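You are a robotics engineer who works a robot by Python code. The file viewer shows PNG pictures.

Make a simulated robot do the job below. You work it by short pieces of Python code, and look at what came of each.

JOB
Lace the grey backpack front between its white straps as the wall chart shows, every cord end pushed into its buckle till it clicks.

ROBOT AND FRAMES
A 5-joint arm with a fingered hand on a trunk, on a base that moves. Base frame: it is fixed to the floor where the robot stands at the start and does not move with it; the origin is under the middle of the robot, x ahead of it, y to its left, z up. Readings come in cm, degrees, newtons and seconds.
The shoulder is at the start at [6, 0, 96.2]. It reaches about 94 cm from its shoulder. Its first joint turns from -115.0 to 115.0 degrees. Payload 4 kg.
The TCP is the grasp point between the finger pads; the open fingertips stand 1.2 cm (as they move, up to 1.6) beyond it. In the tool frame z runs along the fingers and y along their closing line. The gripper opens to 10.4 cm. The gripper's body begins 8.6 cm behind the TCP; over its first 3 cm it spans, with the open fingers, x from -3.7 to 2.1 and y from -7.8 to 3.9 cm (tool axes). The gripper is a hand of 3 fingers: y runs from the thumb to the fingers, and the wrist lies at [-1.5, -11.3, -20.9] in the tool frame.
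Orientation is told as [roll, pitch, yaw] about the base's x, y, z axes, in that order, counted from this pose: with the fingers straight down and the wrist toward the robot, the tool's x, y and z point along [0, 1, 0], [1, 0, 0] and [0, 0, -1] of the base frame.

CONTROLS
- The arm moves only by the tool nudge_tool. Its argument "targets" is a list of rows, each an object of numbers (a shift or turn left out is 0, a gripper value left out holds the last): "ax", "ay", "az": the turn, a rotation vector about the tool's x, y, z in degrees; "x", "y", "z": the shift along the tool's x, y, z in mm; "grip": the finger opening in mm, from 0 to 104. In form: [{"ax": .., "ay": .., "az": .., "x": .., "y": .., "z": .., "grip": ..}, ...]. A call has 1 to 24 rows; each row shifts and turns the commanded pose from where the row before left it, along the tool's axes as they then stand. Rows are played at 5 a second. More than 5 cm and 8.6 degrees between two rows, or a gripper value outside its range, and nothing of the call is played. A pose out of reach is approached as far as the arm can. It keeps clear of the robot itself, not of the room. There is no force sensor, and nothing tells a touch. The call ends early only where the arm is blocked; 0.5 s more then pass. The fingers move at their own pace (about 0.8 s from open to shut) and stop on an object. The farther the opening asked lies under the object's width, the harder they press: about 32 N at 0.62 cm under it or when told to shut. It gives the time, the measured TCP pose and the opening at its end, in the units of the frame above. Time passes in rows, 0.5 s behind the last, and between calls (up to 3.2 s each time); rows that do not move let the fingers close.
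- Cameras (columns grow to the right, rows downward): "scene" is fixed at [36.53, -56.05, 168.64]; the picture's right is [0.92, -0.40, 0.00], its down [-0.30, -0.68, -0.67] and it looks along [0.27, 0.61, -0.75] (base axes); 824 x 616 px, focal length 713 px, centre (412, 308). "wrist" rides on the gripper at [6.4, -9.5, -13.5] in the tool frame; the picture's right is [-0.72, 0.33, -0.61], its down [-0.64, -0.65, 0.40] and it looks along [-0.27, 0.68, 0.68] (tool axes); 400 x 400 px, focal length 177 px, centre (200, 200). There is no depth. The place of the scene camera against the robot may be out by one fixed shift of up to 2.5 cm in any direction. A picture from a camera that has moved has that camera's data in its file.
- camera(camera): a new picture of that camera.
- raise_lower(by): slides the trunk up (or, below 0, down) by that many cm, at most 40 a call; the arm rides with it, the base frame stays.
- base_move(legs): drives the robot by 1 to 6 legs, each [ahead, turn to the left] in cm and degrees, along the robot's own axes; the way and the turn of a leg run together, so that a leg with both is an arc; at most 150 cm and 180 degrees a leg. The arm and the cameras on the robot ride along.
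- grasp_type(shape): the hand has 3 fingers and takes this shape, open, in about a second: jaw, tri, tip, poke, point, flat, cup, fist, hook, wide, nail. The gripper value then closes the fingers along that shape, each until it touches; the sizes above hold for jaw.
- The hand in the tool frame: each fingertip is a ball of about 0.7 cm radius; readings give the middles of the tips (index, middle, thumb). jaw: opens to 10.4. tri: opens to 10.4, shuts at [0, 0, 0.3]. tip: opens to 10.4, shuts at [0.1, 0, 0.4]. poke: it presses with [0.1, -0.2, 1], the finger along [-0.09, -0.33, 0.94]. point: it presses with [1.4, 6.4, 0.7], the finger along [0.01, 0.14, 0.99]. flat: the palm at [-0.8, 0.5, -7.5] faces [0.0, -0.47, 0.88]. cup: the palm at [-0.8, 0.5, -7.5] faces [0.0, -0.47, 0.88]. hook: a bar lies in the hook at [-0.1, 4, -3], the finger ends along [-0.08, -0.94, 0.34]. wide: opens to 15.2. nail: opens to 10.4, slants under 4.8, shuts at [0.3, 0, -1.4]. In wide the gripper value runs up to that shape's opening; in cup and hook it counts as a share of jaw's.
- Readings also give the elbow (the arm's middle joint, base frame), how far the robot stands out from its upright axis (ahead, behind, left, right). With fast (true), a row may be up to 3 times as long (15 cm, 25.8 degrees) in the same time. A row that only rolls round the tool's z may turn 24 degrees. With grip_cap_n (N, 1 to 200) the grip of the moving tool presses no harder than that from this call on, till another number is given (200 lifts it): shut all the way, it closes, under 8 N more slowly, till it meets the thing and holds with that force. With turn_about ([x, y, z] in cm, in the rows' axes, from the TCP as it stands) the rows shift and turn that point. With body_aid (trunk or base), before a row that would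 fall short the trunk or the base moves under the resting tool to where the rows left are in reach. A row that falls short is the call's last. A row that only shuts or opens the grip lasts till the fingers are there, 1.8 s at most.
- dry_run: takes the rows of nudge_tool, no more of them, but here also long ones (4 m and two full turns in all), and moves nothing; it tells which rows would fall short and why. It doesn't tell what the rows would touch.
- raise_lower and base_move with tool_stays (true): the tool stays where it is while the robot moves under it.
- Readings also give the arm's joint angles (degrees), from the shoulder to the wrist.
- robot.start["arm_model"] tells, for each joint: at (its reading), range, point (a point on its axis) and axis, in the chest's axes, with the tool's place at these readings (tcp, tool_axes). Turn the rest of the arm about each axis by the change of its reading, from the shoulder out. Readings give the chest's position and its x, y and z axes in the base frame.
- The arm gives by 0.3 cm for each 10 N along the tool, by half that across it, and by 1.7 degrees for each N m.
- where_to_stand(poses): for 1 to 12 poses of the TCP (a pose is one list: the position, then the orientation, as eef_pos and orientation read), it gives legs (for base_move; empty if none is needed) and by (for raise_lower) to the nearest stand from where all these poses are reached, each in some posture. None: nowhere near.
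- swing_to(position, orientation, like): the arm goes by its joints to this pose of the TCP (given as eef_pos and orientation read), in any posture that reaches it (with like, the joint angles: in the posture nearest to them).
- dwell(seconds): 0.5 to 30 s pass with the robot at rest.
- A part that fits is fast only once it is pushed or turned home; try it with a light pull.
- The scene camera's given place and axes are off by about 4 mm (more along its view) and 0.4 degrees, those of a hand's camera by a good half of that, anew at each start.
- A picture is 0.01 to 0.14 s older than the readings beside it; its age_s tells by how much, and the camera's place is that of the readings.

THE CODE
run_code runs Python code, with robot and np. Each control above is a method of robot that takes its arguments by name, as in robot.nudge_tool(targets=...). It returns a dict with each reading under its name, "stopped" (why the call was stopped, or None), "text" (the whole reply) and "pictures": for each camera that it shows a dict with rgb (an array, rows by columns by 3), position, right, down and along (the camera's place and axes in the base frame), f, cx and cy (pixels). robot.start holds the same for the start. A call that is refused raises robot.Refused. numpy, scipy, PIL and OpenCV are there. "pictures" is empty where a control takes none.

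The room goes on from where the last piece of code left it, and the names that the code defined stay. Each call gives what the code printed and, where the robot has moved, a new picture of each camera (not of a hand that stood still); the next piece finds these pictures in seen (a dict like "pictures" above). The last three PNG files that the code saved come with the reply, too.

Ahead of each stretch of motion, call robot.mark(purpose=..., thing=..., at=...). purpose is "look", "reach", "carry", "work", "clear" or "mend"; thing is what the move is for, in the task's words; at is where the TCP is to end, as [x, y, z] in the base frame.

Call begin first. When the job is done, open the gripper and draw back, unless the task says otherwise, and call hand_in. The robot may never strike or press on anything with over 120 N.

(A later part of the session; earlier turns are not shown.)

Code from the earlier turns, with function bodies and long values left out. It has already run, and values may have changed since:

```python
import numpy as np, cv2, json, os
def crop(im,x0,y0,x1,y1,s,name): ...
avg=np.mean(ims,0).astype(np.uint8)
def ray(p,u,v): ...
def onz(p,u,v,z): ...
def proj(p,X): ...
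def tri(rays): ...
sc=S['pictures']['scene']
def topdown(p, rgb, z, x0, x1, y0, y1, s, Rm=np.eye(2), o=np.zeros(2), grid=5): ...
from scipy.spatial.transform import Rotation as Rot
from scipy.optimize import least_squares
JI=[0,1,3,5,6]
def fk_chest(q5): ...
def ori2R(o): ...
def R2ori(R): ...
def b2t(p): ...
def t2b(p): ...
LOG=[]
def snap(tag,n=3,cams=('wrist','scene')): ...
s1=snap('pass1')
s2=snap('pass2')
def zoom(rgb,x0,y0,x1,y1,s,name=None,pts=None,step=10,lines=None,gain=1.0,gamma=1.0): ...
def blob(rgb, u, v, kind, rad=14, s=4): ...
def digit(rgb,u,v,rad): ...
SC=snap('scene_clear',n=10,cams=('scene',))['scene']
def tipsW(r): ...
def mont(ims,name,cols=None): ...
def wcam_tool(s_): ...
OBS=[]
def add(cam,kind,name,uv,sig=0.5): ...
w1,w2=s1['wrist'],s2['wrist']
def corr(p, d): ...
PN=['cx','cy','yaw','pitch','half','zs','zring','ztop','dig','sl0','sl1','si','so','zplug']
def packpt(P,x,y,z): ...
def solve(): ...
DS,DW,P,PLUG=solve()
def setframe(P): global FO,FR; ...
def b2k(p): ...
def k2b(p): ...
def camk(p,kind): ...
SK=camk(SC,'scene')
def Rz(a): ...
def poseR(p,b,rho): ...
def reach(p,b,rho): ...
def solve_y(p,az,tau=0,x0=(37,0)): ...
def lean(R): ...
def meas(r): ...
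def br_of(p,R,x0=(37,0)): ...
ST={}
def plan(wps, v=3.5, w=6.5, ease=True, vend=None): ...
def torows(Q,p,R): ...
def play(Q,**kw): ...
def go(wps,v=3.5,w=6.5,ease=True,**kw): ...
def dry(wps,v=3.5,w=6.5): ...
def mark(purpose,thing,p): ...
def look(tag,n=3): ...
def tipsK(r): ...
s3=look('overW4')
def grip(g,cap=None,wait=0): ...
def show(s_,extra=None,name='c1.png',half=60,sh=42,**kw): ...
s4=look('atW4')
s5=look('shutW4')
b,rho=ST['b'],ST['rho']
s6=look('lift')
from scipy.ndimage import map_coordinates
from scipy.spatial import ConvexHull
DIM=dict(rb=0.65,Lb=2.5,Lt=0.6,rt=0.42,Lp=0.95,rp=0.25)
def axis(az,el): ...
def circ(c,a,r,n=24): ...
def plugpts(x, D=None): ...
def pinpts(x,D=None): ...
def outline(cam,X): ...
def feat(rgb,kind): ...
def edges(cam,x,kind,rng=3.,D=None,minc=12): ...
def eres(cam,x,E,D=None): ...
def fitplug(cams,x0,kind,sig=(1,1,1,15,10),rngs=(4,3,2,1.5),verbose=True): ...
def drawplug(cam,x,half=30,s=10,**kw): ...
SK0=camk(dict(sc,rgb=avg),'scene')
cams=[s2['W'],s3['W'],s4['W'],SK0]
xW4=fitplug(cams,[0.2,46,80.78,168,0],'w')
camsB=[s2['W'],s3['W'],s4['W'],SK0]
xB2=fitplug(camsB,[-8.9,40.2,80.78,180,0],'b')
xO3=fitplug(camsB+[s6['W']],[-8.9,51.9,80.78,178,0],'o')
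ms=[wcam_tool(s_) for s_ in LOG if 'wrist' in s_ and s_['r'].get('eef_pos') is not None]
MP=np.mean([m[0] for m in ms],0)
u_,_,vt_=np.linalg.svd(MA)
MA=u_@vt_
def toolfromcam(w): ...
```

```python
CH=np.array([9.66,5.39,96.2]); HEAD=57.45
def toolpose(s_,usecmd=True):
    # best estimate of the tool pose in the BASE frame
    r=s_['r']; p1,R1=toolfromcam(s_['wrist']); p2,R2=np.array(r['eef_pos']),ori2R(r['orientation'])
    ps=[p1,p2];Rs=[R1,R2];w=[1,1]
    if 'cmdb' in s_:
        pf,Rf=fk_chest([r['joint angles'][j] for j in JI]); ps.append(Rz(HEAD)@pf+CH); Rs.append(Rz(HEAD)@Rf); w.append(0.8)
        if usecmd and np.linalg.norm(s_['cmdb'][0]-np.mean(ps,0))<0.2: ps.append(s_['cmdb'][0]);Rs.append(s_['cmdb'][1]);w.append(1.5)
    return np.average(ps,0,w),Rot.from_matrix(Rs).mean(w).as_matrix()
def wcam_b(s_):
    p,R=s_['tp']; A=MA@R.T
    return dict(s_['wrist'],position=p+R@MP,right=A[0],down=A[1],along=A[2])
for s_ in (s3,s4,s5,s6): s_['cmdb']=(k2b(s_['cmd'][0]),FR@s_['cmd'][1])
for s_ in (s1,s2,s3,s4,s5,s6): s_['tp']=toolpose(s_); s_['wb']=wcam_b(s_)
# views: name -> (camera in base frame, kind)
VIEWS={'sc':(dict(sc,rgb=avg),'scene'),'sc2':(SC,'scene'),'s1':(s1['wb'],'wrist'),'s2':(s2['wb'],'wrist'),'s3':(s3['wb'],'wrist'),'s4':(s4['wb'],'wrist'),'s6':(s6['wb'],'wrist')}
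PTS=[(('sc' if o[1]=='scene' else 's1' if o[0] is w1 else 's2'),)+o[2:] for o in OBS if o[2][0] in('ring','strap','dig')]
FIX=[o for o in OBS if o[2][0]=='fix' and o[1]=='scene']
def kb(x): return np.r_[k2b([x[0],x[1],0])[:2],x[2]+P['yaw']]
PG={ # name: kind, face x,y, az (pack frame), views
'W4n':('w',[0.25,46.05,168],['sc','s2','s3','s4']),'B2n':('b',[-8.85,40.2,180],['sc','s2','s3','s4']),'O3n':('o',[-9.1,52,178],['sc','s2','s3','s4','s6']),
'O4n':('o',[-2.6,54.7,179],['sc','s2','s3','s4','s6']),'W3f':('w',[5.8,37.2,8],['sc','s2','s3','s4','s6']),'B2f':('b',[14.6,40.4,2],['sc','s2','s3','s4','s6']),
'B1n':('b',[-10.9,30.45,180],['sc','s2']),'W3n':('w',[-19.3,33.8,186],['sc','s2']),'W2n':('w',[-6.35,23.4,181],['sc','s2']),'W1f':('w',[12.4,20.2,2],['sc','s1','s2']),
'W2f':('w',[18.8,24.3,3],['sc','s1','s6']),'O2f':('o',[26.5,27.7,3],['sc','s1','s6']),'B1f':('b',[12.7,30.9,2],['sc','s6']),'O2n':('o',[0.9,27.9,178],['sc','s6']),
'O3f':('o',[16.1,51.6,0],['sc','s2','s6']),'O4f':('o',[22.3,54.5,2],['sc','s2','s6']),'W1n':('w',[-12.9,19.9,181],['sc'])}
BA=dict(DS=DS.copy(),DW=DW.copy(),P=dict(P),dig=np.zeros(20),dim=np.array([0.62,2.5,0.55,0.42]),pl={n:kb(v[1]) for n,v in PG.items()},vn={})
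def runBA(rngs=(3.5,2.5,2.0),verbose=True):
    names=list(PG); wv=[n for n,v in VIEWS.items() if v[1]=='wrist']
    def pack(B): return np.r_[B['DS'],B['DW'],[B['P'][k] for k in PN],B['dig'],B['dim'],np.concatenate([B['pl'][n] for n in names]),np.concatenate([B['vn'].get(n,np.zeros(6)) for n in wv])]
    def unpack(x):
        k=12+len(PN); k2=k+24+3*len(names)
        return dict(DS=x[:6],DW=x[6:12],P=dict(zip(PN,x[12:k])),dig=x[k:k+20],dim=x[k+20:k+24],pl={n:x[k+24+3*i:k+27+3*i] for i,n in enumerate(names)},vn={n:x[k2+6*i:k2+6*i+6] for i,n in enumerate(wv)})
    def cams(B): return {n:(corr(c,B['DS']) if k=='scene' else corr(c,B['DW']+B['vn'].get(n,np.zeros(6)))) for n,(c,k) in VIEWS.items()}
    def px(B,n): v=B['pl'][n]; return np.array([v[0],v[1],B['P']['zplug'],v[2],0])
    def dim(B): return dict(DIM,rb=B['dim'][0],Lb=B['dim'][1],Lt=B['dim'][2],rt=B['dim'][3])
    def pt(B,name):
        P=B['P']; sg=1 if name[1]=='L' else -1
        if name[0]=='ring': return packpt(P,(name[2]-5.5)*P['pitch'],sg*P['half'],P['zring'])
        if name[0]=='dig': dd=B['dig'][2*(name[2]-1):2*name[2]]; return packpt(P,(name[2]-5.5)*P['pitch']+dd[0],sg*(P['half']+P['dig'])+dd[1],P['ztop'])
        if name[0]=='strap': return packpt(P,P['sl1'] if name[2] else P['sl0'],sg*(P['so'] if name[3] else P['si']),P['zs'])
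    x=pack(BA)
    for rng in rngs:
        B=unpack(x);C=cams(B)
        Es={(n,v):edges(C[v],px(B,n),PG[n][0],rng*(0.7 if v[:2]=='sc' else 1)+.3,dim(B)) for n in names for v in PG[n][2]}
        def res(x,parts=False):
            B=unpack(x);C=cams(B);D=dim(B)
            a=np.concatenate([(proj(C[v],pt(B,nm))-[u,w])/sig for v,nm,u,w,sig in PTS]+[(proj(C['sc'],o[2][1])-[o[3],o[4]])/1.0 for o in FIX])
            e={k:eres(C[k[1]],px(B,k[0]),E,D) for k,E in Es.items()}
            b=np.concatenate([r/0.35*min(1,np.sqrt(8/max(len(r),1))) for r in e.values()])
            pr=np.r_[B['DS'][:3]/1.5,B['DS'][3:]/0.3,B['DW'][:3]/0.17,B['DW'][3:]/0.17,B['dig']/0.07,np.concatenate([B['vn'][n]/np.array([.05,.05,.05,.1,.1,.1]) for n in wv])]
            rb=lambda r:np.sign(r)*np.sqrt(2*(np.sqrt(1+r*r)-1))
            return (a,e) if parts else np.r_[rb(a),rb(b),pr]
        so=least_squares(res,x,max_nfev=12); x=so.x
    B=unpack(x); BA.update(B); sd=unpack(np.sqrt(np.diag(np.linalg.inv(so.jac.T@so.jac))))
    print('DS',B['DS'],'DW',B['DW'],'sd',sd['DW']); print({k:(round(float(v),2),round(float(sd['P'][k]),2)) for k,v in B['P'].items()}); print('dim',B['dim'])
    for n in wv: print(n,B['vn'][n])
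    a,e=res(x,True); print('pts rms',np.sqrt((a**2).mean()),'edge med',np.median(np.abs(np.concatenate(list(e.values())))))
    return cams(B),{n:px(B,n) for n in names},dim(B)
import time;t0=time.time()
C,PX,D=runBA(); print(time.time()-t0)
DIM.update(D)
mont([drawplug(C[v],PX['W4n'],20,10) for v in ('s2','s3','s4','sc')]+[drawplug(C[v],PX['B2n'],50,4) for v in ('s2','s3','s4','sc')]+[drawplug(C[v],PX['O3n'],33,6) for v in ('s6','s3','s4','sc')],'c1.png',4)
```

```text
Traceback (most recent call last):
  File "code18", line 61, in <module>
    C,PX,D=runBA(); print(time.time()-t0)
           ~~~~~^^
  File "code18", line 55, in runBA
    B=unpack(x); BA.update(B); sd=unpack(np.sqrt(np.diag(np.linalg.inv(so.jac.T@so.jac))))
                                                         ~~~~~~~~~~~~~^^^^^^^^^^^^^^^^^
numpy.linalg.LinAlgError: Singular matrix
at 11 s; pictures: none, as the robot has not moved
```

```python
_inv=np.linalg.inv
import types
def _safeinv(A): return _inv(A+1e-6*np.eye(len(A)))
np.linalg.inv=_safeinv
t0=time.time()
C,PX,D=runBA((2.5,2.0)); print(time.time()-t0)
DIM.update(D)
mont([drawplug(C[v],PX['W4n'],20,10) for v in ('s2','s3','s4','sc')]+[drawplug(C[v],PX['B2n'],50,4) for v in ('s2','s3','s4','sc')]+[drawplug(C[v],PX['O3n'],33,6) for v in ('s6','s3','s4','sc')],'c1.png',4)
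for n,x in PX.items(): print(n,b2k(x[:3]),x[3]-P['yaw'])
```

```text
DS [ 0.465 -0.467  1.774 -0.217  0.073 -0.117] DW [ 0.012  0.152  0.035  0.028 -0.022 -0.175] sd [0.128 0.096 0.105 0.091 0.09  0.088]
{'cx': (67.84, 0.08), 'cy': (0.4, 0.11), 'yaw': (-11.33, 0.09), 'pitch': (3.21, 0.01), 'half': (11.02, 0.05), 'zs': (81.76, 0.16), 'zring': (83.24, 0.16), 'ztop': (84.4, 0.15), 'dig': (1.05, 0.04), 'sl0': (-17.0, 0.07), 'sl1': (17.04, 0.07), 'si': (10.62, 0.05), 'so': (15.28, 0.06), 'zplug': (29876.89, 685.46)}
dim [-101024.938 -222412.451     304.263 -309305.143]
s1 [ 0.004  0.019 -0.001 -0.055 -0.069 -0.088]
s2 [-0.003 -0.006  0.004  0.026  0.125  0.026]
s3 [ 0.     0.    -0.    -0.05   0.141 -0.011]
s4 [-0.    -0.     0.     0.042 -0.159  0.032]
s6 [-0.    -0.     0.     0.047 -0.046 -0.02 ]
pts rms 0.4970814717291547 edge med 0.2687130079701791
187.14488434791565
W4n [-102674.68    79734.354   29876.892] 23556.29988819163
B2n [-57029.62  -35822.95   29876.892] -391335.5352757416
O3n [ -5230.075 104795.867  29876.892] -42083.48256655926
O4n [ 567408.684 -146806.559   29876.892] -31604.050022176925
W3f [532987.382 488121.554  29876.892] -478857.77937803086
B2f [ 288861.227 -191329.257   29876.892] 51670.24705004943
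B1n [ -8360.106 238082.163  29876.892] 283181.87429941486
W3n [  44926.101 -641364.923   29876.892] 58131.77427870853
W2n [-342220.552 -486968.669   29876.892] 401530.40049691196
W1f [-387611.597 -249819.123   29876.892] -24704.160433266086
W2f [-272108.552 -496546.761   29876.892] 92794.90281790982
O2f [452303.62  842583.902  29876.892] 47735.675694497746
B1f [  79174.466 -424271.239   29876.892] -289899.7648215786
O2n [-363080.223 -374470.249   29876.892] -371822.73235851986
O3f [-521577.438 -373777.951   29876.892] -39.81800095129247
O4f [-1911.943 73837.267 29876.892] 126079.19864474268
W1n [-313704.635 -286327.011   29876.892] 56711.52064859278
at 11 s; pictures: c1.png
```

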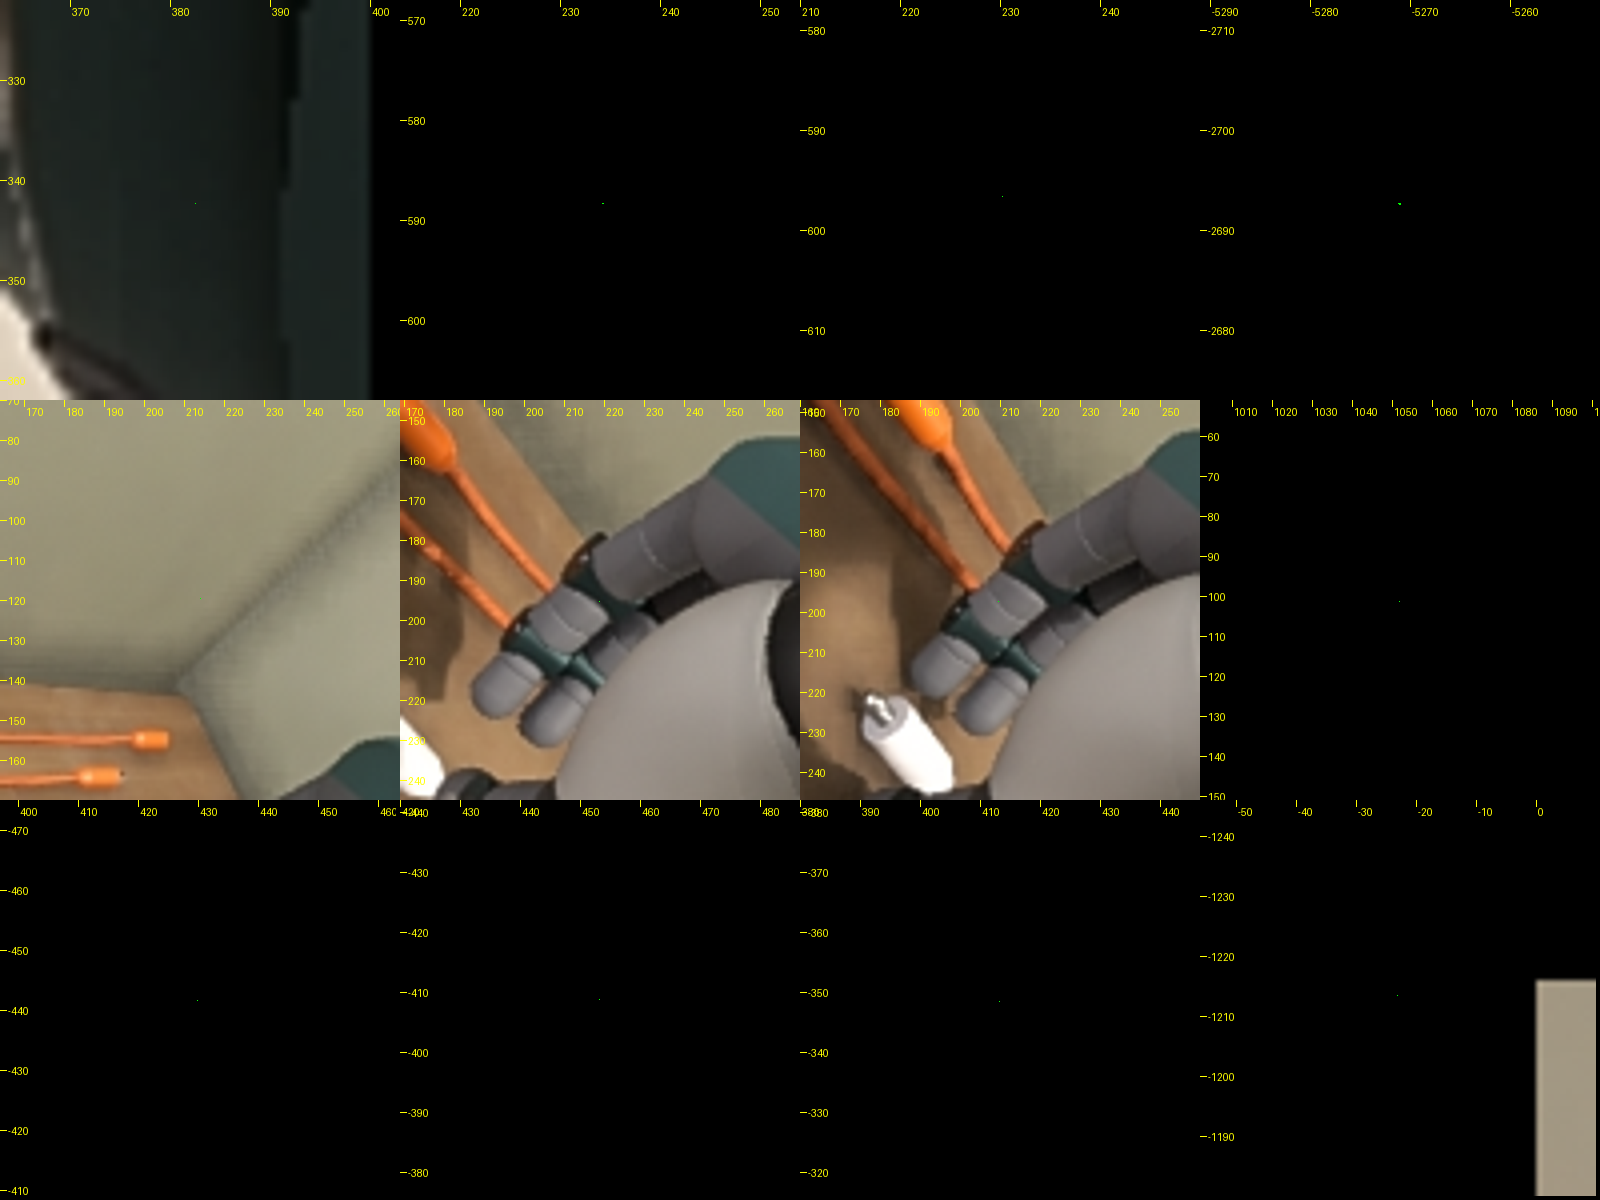

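```python
np.linalg.inv=_inv
DIM=dict(rb=0.65,Lb=2.5,Lt=0.6,rt=0.42,Lp=0.95,rp=0.25)
VAR={};PRI={}
def var(n,v,sig): VAR[n]=np.array(v,float).ravel().copy(); PRI[n]=(VAR[n].copy(),np.ones(VAR[n].size)*np.array(sig,float))
var('DS',np.zeros(6),[1.5]*3+[.3]*3); VAR['DS'][:]=DS
var('DW',np.zeros(6),[.17]*6); VAR['DW'][:]=DW
var('P',[P[k] for k in PN[:-1]],1.0); var('zplug',80.78,1); var('dig',np.zeros(20),0.07); var('dim',[0.62,2.5,0.55,0.42],0.1)
for n,v in PG.items(): var('pl'+n,kb(v[1]),[.5,.5,5])
def addview(n,cam,kind):
    VIEWS[n]=(cam,kind)
    if kind=='wrist': var('vn'+n,np.zeros(6),[.04]*3+[.08]*3)
for n,(c,k) in list(VIEWS.items()): addview(n,c,k)
def vcam(n,V=None):
    V=V or VAR; c,k=VIEWS[n]; return corr(c,V['DS']) if k=='scene' else corr(c,V['DW']+V['vn'+n])
def vdeps(n): return ['DS'] if VIEWS[n][1]=='scene' else ['DW','vn'+n]
def vdim(V): return dict(DIM,**dict(zip(('rb','Lb','Lt','rt'),V['dim'])))
def vpx(V,n): v=V['pl'+n]; return np.array([v[0],v[1],V['zplug'][0],v[2],0])
def vpt(V,name):
    P=dict(zip(PN,V['P'])); sg=1 if name[1]=='L' else -1
    if name[0]=='ring': return packpt(P,(name[2]-5.5)*P['pitch'],sg*P['half'],P['zring'])
    if name[0]=='dig': dd=V['dig'][2*(name[2]-1):2*name[2]]; return packpt(P,(name[2]-5.5)*P['pitch']+dd[0],sg*(P['half']+P['dig'])+dd[1],P['ztop'])
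    if name[0]=='strap': return packpt(P,P['sl1'] if name[2] else P['sl0'],sg*(P['so'] if name[3] else P['si']),P['zs'])
def gn(blocks,its=3):
    names=list(VAR); off=dict(zip(names,np.r_[0,np.cumsum([VAR[n].size for n in names])])); N=sum(VAR[n].size for n in names)
    for it in range(its):
        Hs=np.zeros((N,N));g=np.zeros(N)
        for n in names:
            i=off[n]+np.arange(VAR[n].size); Hs[i,i]+=1/PRI[n][1]**2; g[i]+=(VAR[n]-PRI[n][0])/PRI[n][1]**2
        for deps,f,wt in blocks:
            r=f(VAR)
            if len(r)==0: continue
            J=[];idx=[]
            for n in deps:
                for k in range(VAR[n].size):
                    VAR[n][k]+=1e-4; J.append((f(VAR)-r)/1e-4); VAR[n][k]-=1e-4; idx.append(off[n]+k)
            J=np.array(J).T; w=wt/(1+(r/1.5)**2); Hs[np.ix_(idx,idx)]+=J.T@(J*w[:,None]); g[idx]+=J.T@(w*r)
        dx=-np.linalg.solve(Hs,g)
        for n in names: VAR[n]+=dx[off[n]:off[n]+VAR[n].size]
    sd=np.sqrt(np.diag(np.linalg.inv(Hs))); return {n:sd[off[n]:off[n]+VAR[n].size] for n in names}
EXTRA=[]
def runBA(rngs=(3.5,2.5,2.0)):
    for rng in rngs:
        blocks=list(EXTRA)
        for v in VIEWS:
            L=[o for o in PTS if o[0]==v]
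            if L: blocks.append((vdeps(v)+['P','dig'],lambda V,v=v,L=L:((proj(vcam(v,V),np.array([vpt(V,o[1]) for o in L]))-np.array([o[2:4] for o in L]))/np.array([[o[4]] for o in L])).ravel(),1.))
        blocks.append((['DS'],lambda V:(proj(vcam('sc',V),np.array([o[2][1] for o in FIX]))-np.array([o[3:5] for o in FIX])).ravel(),1.))
        eb=[]
        for n in PG:
            for v in PG[n][2]:
                E=edges(vcam(v),vpx(VAR,n),PG[n][0],rng*(0.7 if v[:2]=='sc' else 1)+.3,vdim(VAR))
                eb.append((vdeps(v)+['pl'+n,'zplug','dim'],lambda V,v=v,n=n,E=E:eres(vcam(v,V),vpx(V,n),E,vdim(V))/0.35,min(1,8/max(len(E),1))))
        sd=gn(blocks+eb,2)
    for n in ['DS','DW','zplug','dim']: print(n,VAR[n],'sd',sd[n])
    print({k:(round(float(a),2),round(float(b),2)) for k,a,b in zip(PN,VAR['P'],sd['P'])})
    print('edge med',0.35*np.median(np.abs(np.concatenate([b[1](VAR) for b in eb]))))
    for v in VIEWS:
        if 'vn'+v in VAR: print(v,VAR['vn'+v])
t0=time.time(); runBA(); print(time.time()-t0)
DIM=vdim(VAR)
mont([drawplug(vcam(v),vpx(VAR,'W4n'),20,10) for v in ('s2','s3','s4','sc')]+[drawplug(vcam(v),vpx(VAR,'B2n'),50,4) for v in ('s2','s3','s4','sc')]+[drawplug(vcam(v),vpx(VAR,'O3n'),33,6) for v in ('s6','s3','s4','sc')],'c1.png',4)
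```

```text
DS [ 0.695 -0.457  1.503 -0.249 -0.053 -0.185] sd [0.18  0.137 0.215 0.068 0.085 0.067]
DW [ 0.178  0.229  0.05  -0.036 -0.145 -0.207] sd [0.078 0.062 0.085 0.089 0.083 0.072]
zplug [80.796] sd [0.093]
dim [0.624 2.416 0.544 0.405] sd [0.003 0.032 0.093 0.042]
{'cx': (67.81, 0.06), 'cy': (0.28, 0.06), 'yaw': (-11.23, 0.08), 'pitch': (3.21, 0.01), 'half': (11.02, 0.04), 'zs': (81.78, 0.11), 'zring': (83.29, 0.11), 'ztop': (84.43, 0.09), 'dig': (1.06, 0.04), 'sl0': (-17.03, 0.05), 'sl1': (17.07, 0.05), 'si': (10.63, 0.04), 'so': (15.3, 0.04)}
edge med 0.23844905211771145
s1 [-0.011  0.008 -0.006  0.005 -0.035 -0.067]
s2 [ 0.002  0.009 -0.015  0.024  0.015 -0.008]
s3 [-0.017  0.007  0.042  0.001 -0.008 -0.015]
s4 [ 0.058 -0.004  0.011 -0.033  0.06  -0.014]
s6 [-0.022 -0.008 -0.029 -0.005 -0.064  0.058]
8.161004066467285
at 11 s; pictures: c1.png
```

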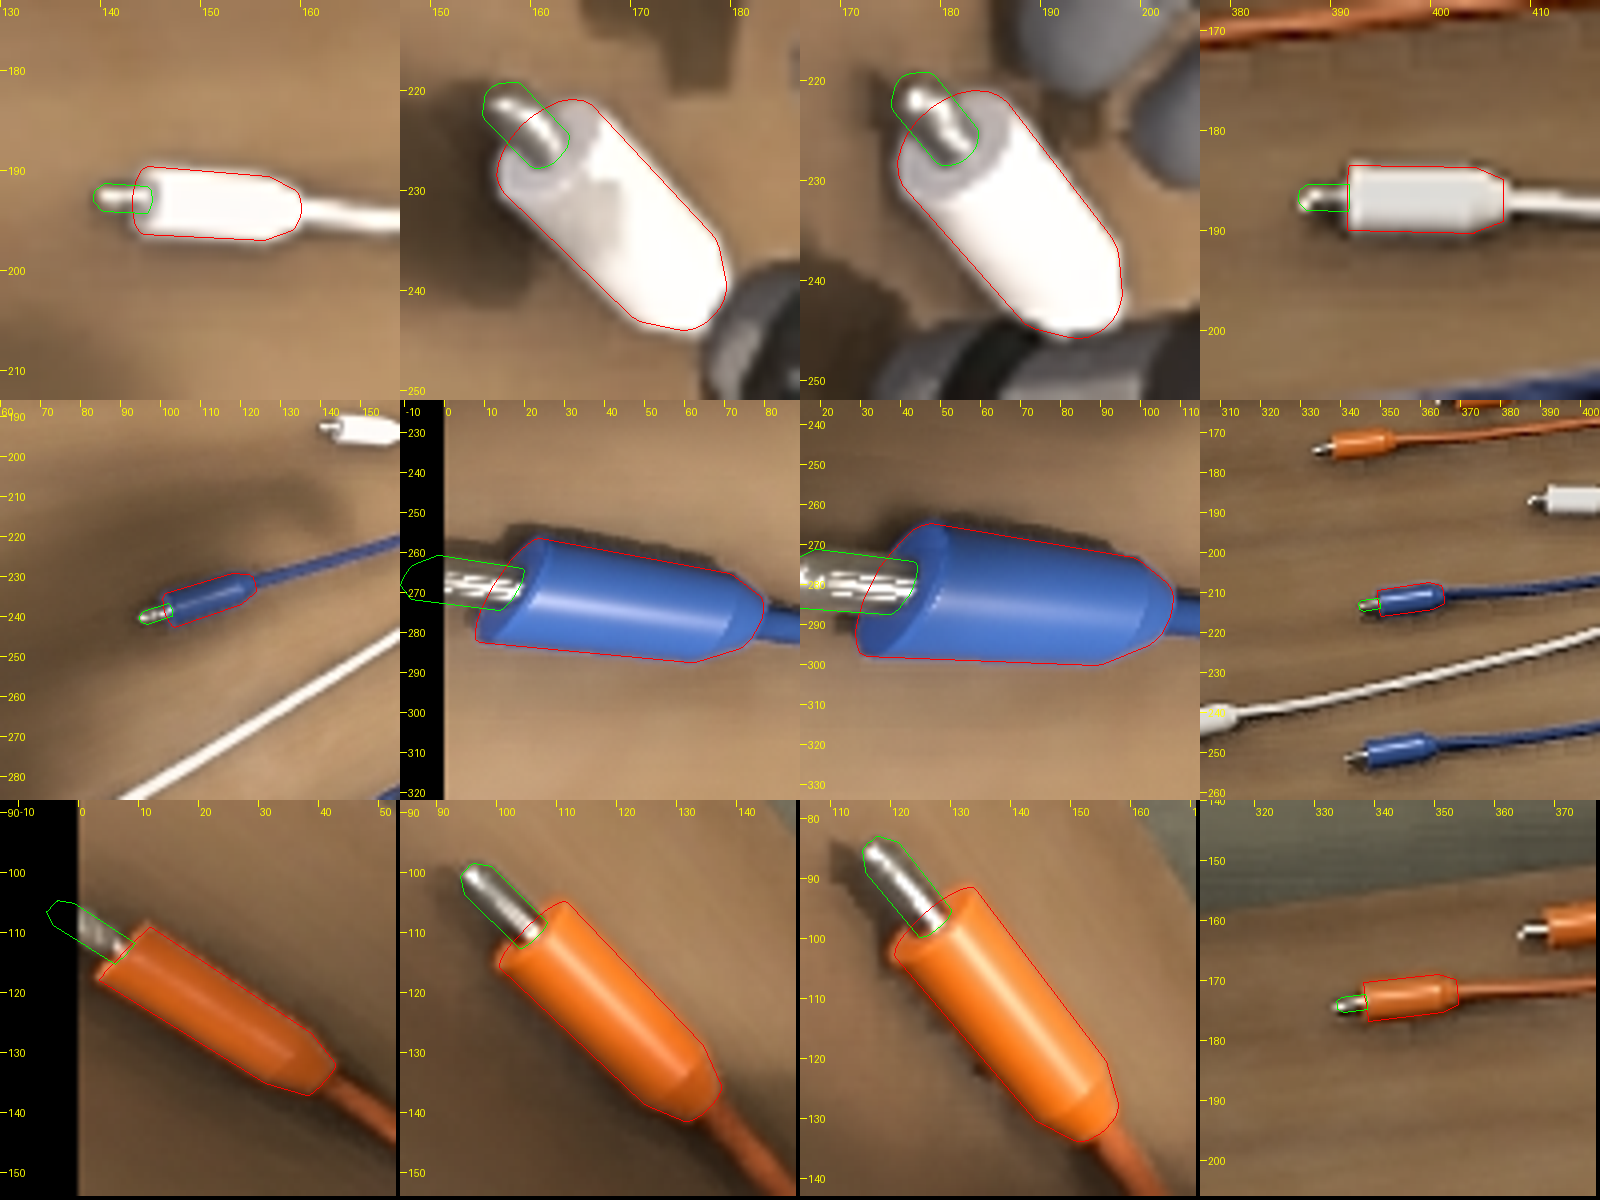

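```python
DS,DW=VAR['DS'],VAR['DW']
PK=dict(zip(PN,VAR['P']))
def refresh(s_):
    if 'cmd' in s_ and 'cmdb' not in s_: s_['cmdb']=(k2b(s_['cmd'][0]),FR@s_['cmd'][1])
    s_['tp']=toolpose(s_); s_['wb']=wcam_b(s_); s_['W']=camk(s_['wb'],'wrist'); s_['S']=camk(s_['scene'],'scene')
    s_['p'],s_['R']=b2k(s_['tp'][0]),FR.T@s_['tp'][1]; s_['T']=s_['p']+np.array(s_['r']['fingertips'])@s_['R'].T
def sph(cam,c,r=0.7):
    d=c-cam['position'];d/=np.linalg.norm(d); uv=proj(cam,circ(c,d,r)); return np.r_[uv,uv[:1]]
for s_ in (s3,s4,s5,s6): refresh(s_); print(s_['p'],s_['T'])
x=vpx(VAR,'W4n'); xW4=np.r_[b2k(x[:3]),x[3]-P['yaw'],0]; print(xW4)
ims=[]
for s_ in (s3,s4,s5,s6):
    ims.append(zoom(s_['W']['rgb'],168,203,218,268,9,lines=[(sph(s_['W'],t),(0,255,0)) for t in s_['T']]+[(outline(s_['W'],plugpts(xW4)),(255,0,0))],gamma=0.7))
for s_ in (s3,s4,s5,s6):
    c=proj(s_['S'],s_['T'].mean(0)).round()
    ims.append(zoom(s_['S']['rgb'],c[0]-15,c[1]-19,c[0]+15,c[1]+20,15,lines=[(sph(s_['S'],t),(0,255,0)) for t in s_['T']]+[(outline(s_['S'],plugpts(xW4)),(255,0,0))],gamma=0.7))
mont(ims,'c1.png',4)
```

```text
[ 1.346 45.724 83.987] [[ 1.713 47.778 83.406]
 [ 3.148 47.272 84.19 ]
 [ 0.72  43.929 83.795]]
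[ 1.351 45.825 81.34 ] [[ 1.784 47.952 80.801]
 [ 3.184 47.414 81.581]
 [ 0.642 43.771 80.92 ]]
[ 1.312 45.84  81.413] [[ 1.659 47.567 80.954]
 [ 2.836 46.612 81.671]
 [ 0.892 44.288 80.974]]
[ 3.988 42.955 97.017] [[ 3.674 43.447 96.375]
 [ 5.023 42.597 97.188]
 [ 3.954 42.456 96.809]]
[  0.237  46.051  80.796 166.326   0.   ]
at 11 s; pictures: c1.png
```

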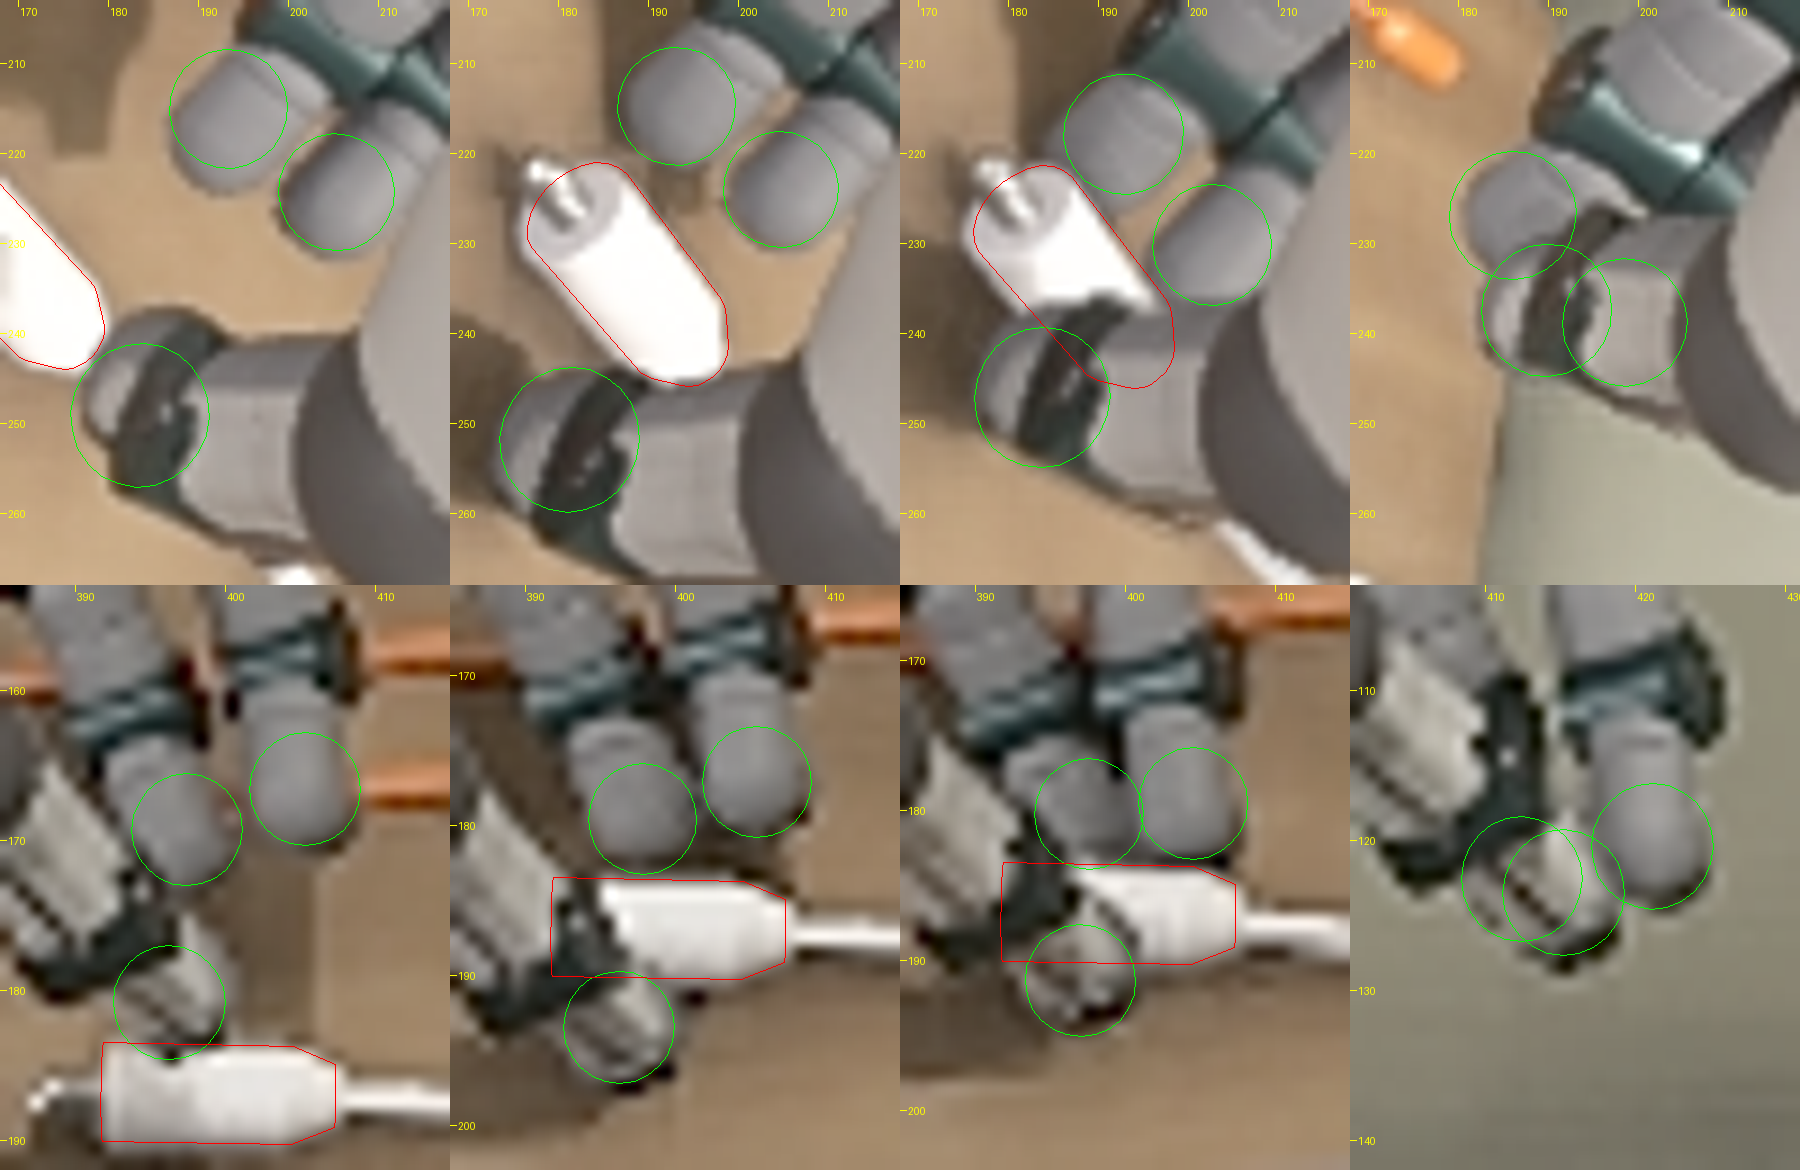

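```python
ZP=float(VAR['zplug'][0]); ZT=ZP-0.62
def look(tag,n=3):
    s_=snap(tag,n); s_['r']=ST['r']; s_['cmd']=(ST['p'].copy(),ST['R'].copy()); refresh(s_); return s_
def torows(Q,p,R):
    rows=[]
    for q in Q:
        R2=poseR(q[:3],q[3],q[4]); d=(q[:3]-p)@R*10; a=np.degrees(Rot.from_matrix(R.T@R2).as_rotvec())
        row={k:round(float(v),4) for k,v in zip(('x','y','z','ax','ay','az'),np.r_[d,a]) if abs(v)>1e-4}
        row['grip']=round(float(np.clip(q[5],0,104)),1); rows.append(row); p,R=q[:3].copy(),R2
    return rows,p,R
def show(s_,plugs=(),name='c1.png',half=52,sh=35,pts=(),**kw):
    T=s_['T']; c=proj(s_['S'],T.mean(0)).round(); ims=[]
    for cam,cc,h in ((s_['W'],(192,232),half),(s_['S'],c,sh)):
        L=[(sph(cam,t),(0,255,0)) for t in T]
        for x in plugs: L+=[(outline(cam,plugpts(x)),(255,0,0)),(outline(cam,pinpts(x)),(255,0,255))]
        ims.append(zoom(cam['rgb'],cc[0]-h,cc[1]-h,cc[0]+h,cc[1]+h,840//(2*h),lines=L,pts=[(*proj(cam,X),(0,255,255)) for X in pts],**kw))
    mont(ims,name)
xW4=fitplug([s6['W'],s6['S']],[*xW4[:2],ZP,xW4[3],0],'w',sig=(1,1,0.01,10,0.1))
def pickpose(x,az,tau,zs,s_mid=1.05,clear=0.09,x0=(40,-25)):
    # TCP so that the middle between index and thumb lies on the plug's axis, s_mid behind its face
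    g=np.array(x[:3])-axis(x[3],x[4])*s_mid; p=g.copy()
    for i in range(3):
        b,rho=solve_y(p,az,tau,x0); R=poseR(p,b,rho)
        TC=np.array([[0.6,1.35,0.39],[-1.1,1.35,0.37],[0.03,-1.35,0.32]]); TO=TC+[[0,.7,0],[0,.7,0],[0,-.7,0]]
        p[:2]=g[:2]-(R@((TC[0]+TC[2])/2))[:2]; p[2]=zs+0.7+clear-(np.r_[TC,TO]@R.T)[:,2].min()
    print('pose',p,'b,rho',round(b,1),round(rho,1),'lean',round(lean(R),1),'reach',round(reach(p,b,rho),1),'tips over plug axis',(p+TC@R.T)[:,2]-g[2])
    return p,b,rho
p,b,rho=pickpose(xW4,63,-2,ZT)
mark('mend','white cord',p)
ST['grip']=28.
r=go([[p[0],p[1],p[2]+4,b,rho,28],[*p,b,rho,28]],v=2.8)
s7=look('atW4b'); show(s7,[xW4]); print(s7['T'])
```

```text
plug [  0.276  45.922  80.795 167.123  -0.006] n [56, 42] med [0.17, 0.16]
pose [ 1.447 45.596 81.492] b,rho 43.3 -30.2 lean -20.2 reach 60.5 tips over plug axis [0.171 0.776 0.339]
t 12.6 cmd [ 1.447 45.596 81.492] err [-0.067 -0.004 -0.182] rot err [ 0.042  0.008 -0.174] gap 2.86 [[0.62, 2.1, 0.4], [-1.13, 2.11, 0.34], [0.02, -2.25, 0.3]]
[[ 1.986 47.691 80.87 ]
 [ 3.427 46.947 81.531]
 [ 0.485 43.566 81.03 ]]
at 13 s; pictures: scene, wrist, c1.png
```

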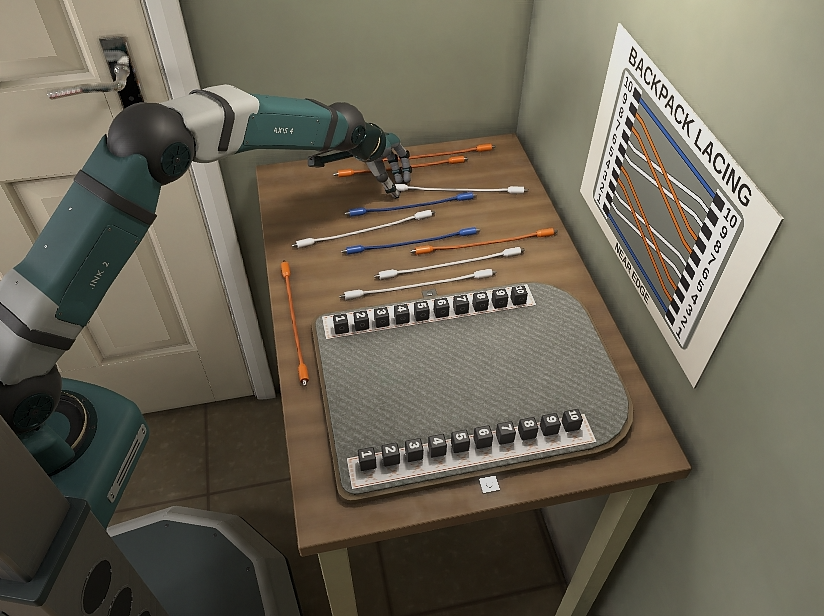

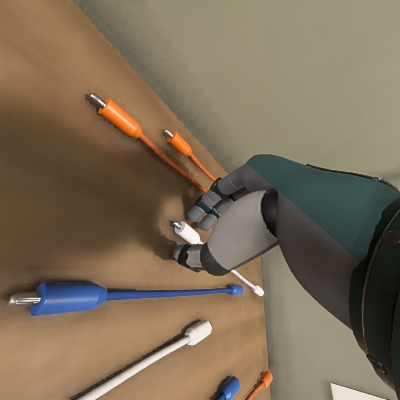

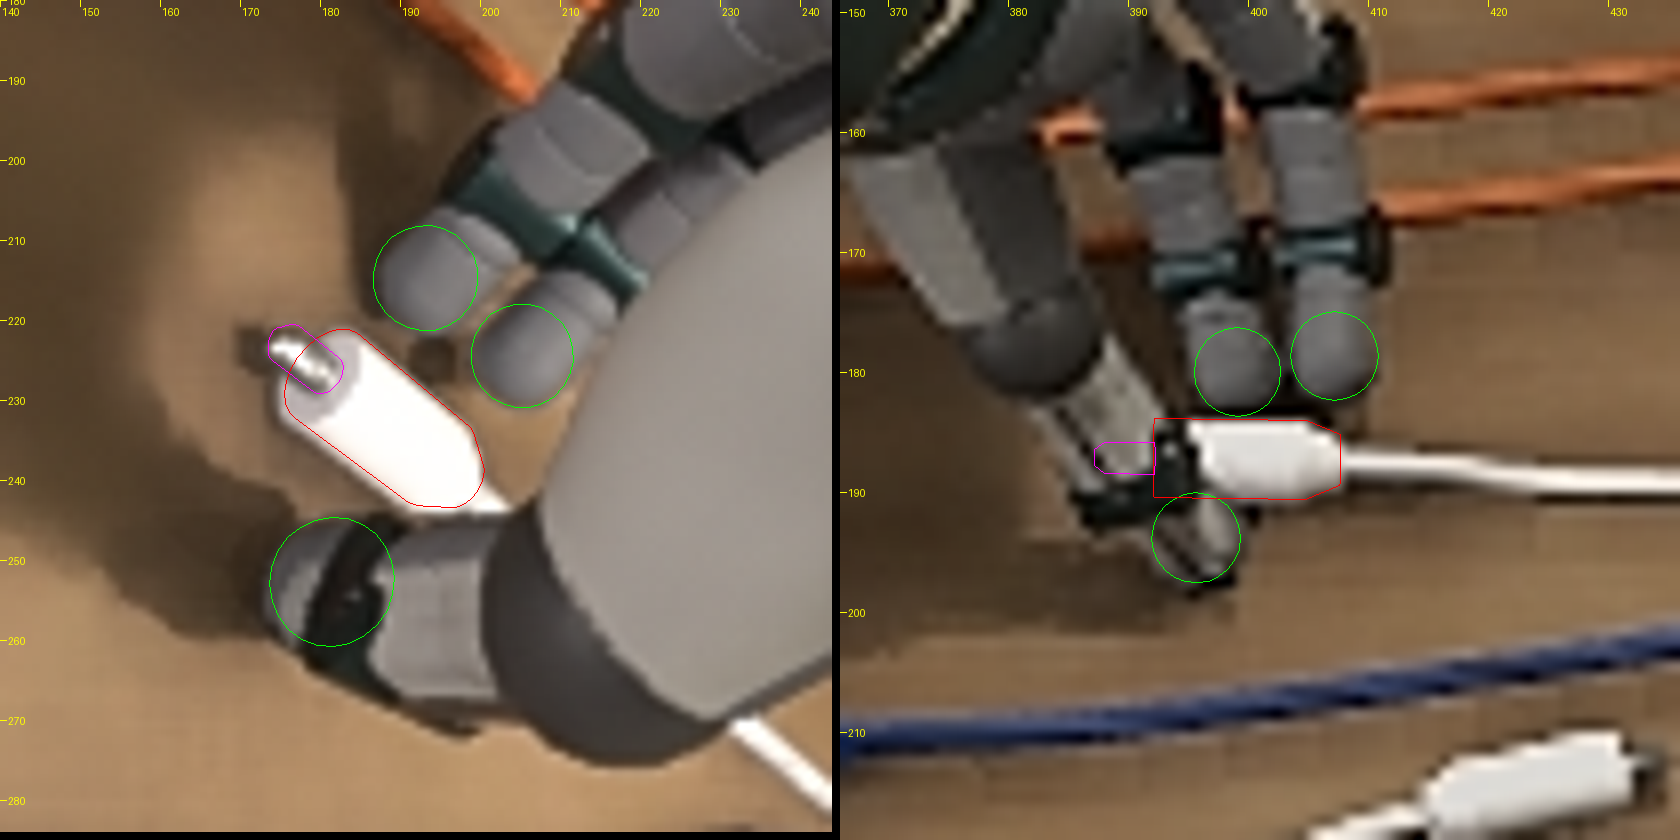

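```python
r=grip(0,cap=14)
s8=look('shutW4b'); show(s8,[xW4]); print(s8['T'])
print(robot.dry_run(targets=[{'x':0}])['text'])
```

```text
t 14.1 cmd [ 1.447 45.596 81.492] err [-0.084  0.033 -0.032] rot err [ 0.171  0.005 -0.115] gap 0.8 [[0.57, 0.94, 0.41], [-1.07, 0.79, 0.43], [0.03, -1.36, 0.17]]
[[ 1.491 46.626 80.92 ]
 [ 2.793 45.776 81.463]
 [ 0.821 44.372 81.255]]
every row is in reach
fingertips at the last pose, as now bent (base frame): [[78.3, 45.7, 80.9], [79.5, 44.6, 81.5], [77.4, 43.7, 81.2]]
at 14 s; pictures: scene, wrist, c1.png
```

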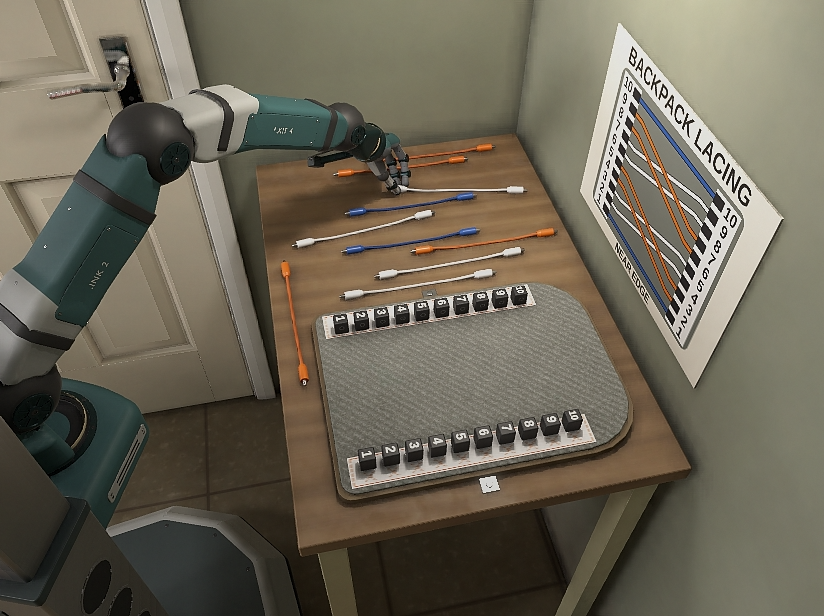

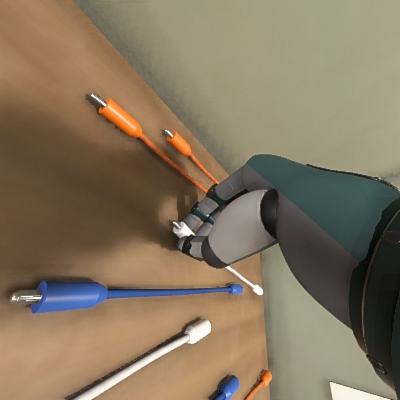

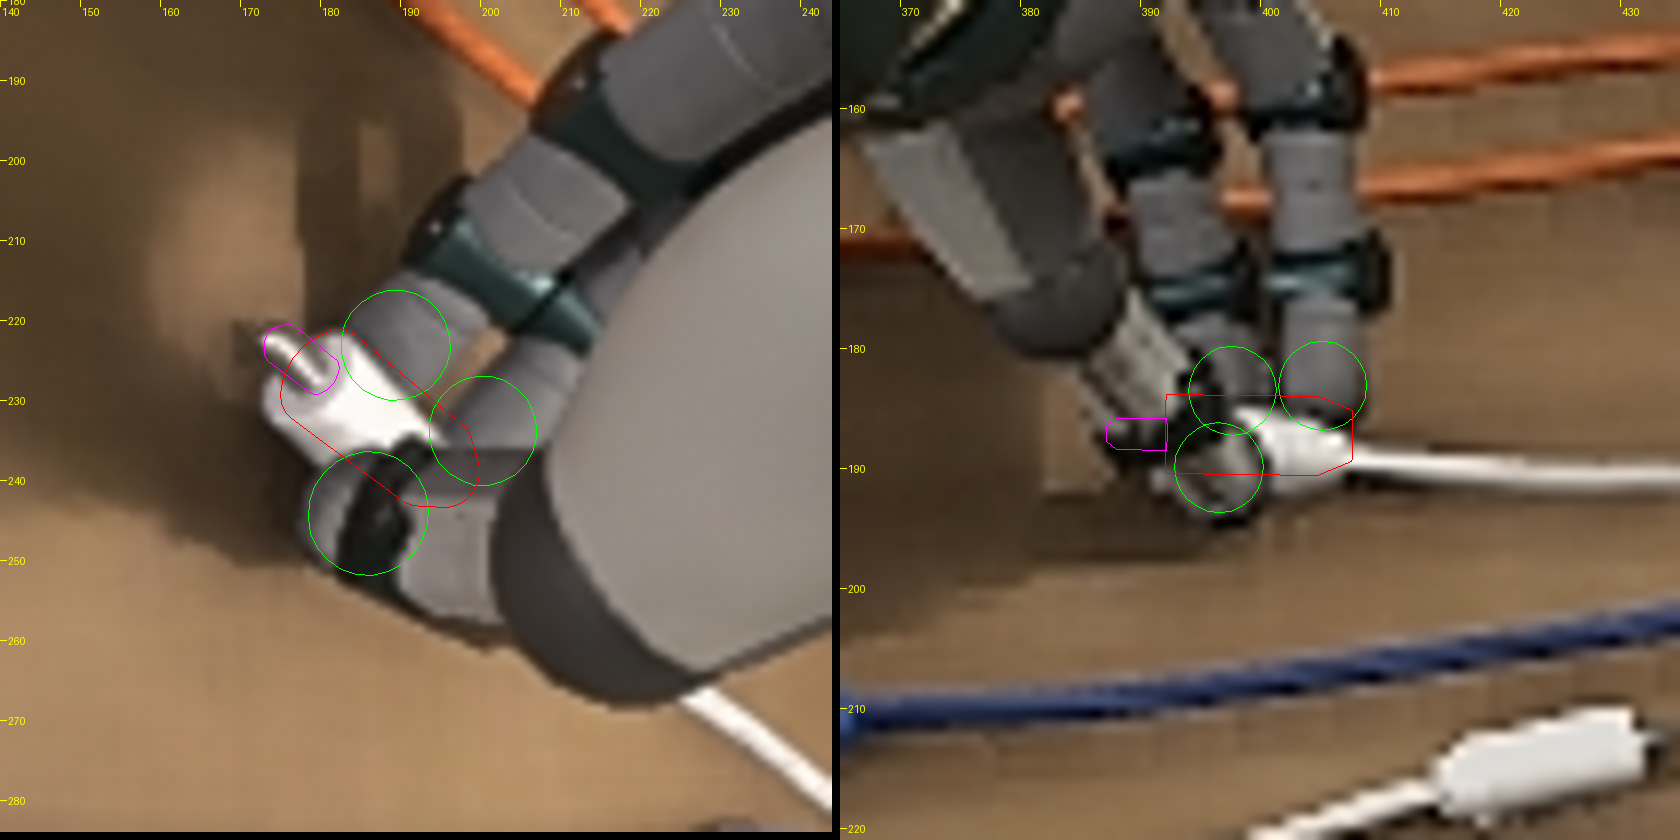

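```python
mark('carry','white cord',[-11.3,7.5,83])
b,rho=ST['b'],ST['rho']; p=ST['p'].copy()
r=go([[p[0],p[1],p[2]+2.4,b,rho,0]],v=0.8,ease=False)
if r['finger_gap']>0.5:
    r=go([[4,43,97,b,rho,0]],v=2.5)
s9=look('lift'); show(s9); zoom(s9['scene']['rgb'],330,80,570,260,5,'c2.png')
```

```text
t 15.2 cmd [ 1.447 45.596 83.892] err [ 0.118 -0.009 -0.152] rot err [ 0.171  0.005 -0.115] gap 0.47 [[0.58, 0.45, 0.34], [-1.13, 0.42, 0.22], [0.07, -0.37, 0.01]]
at 15 s; pictures: scene, wrist, c1.png, c2.png
```

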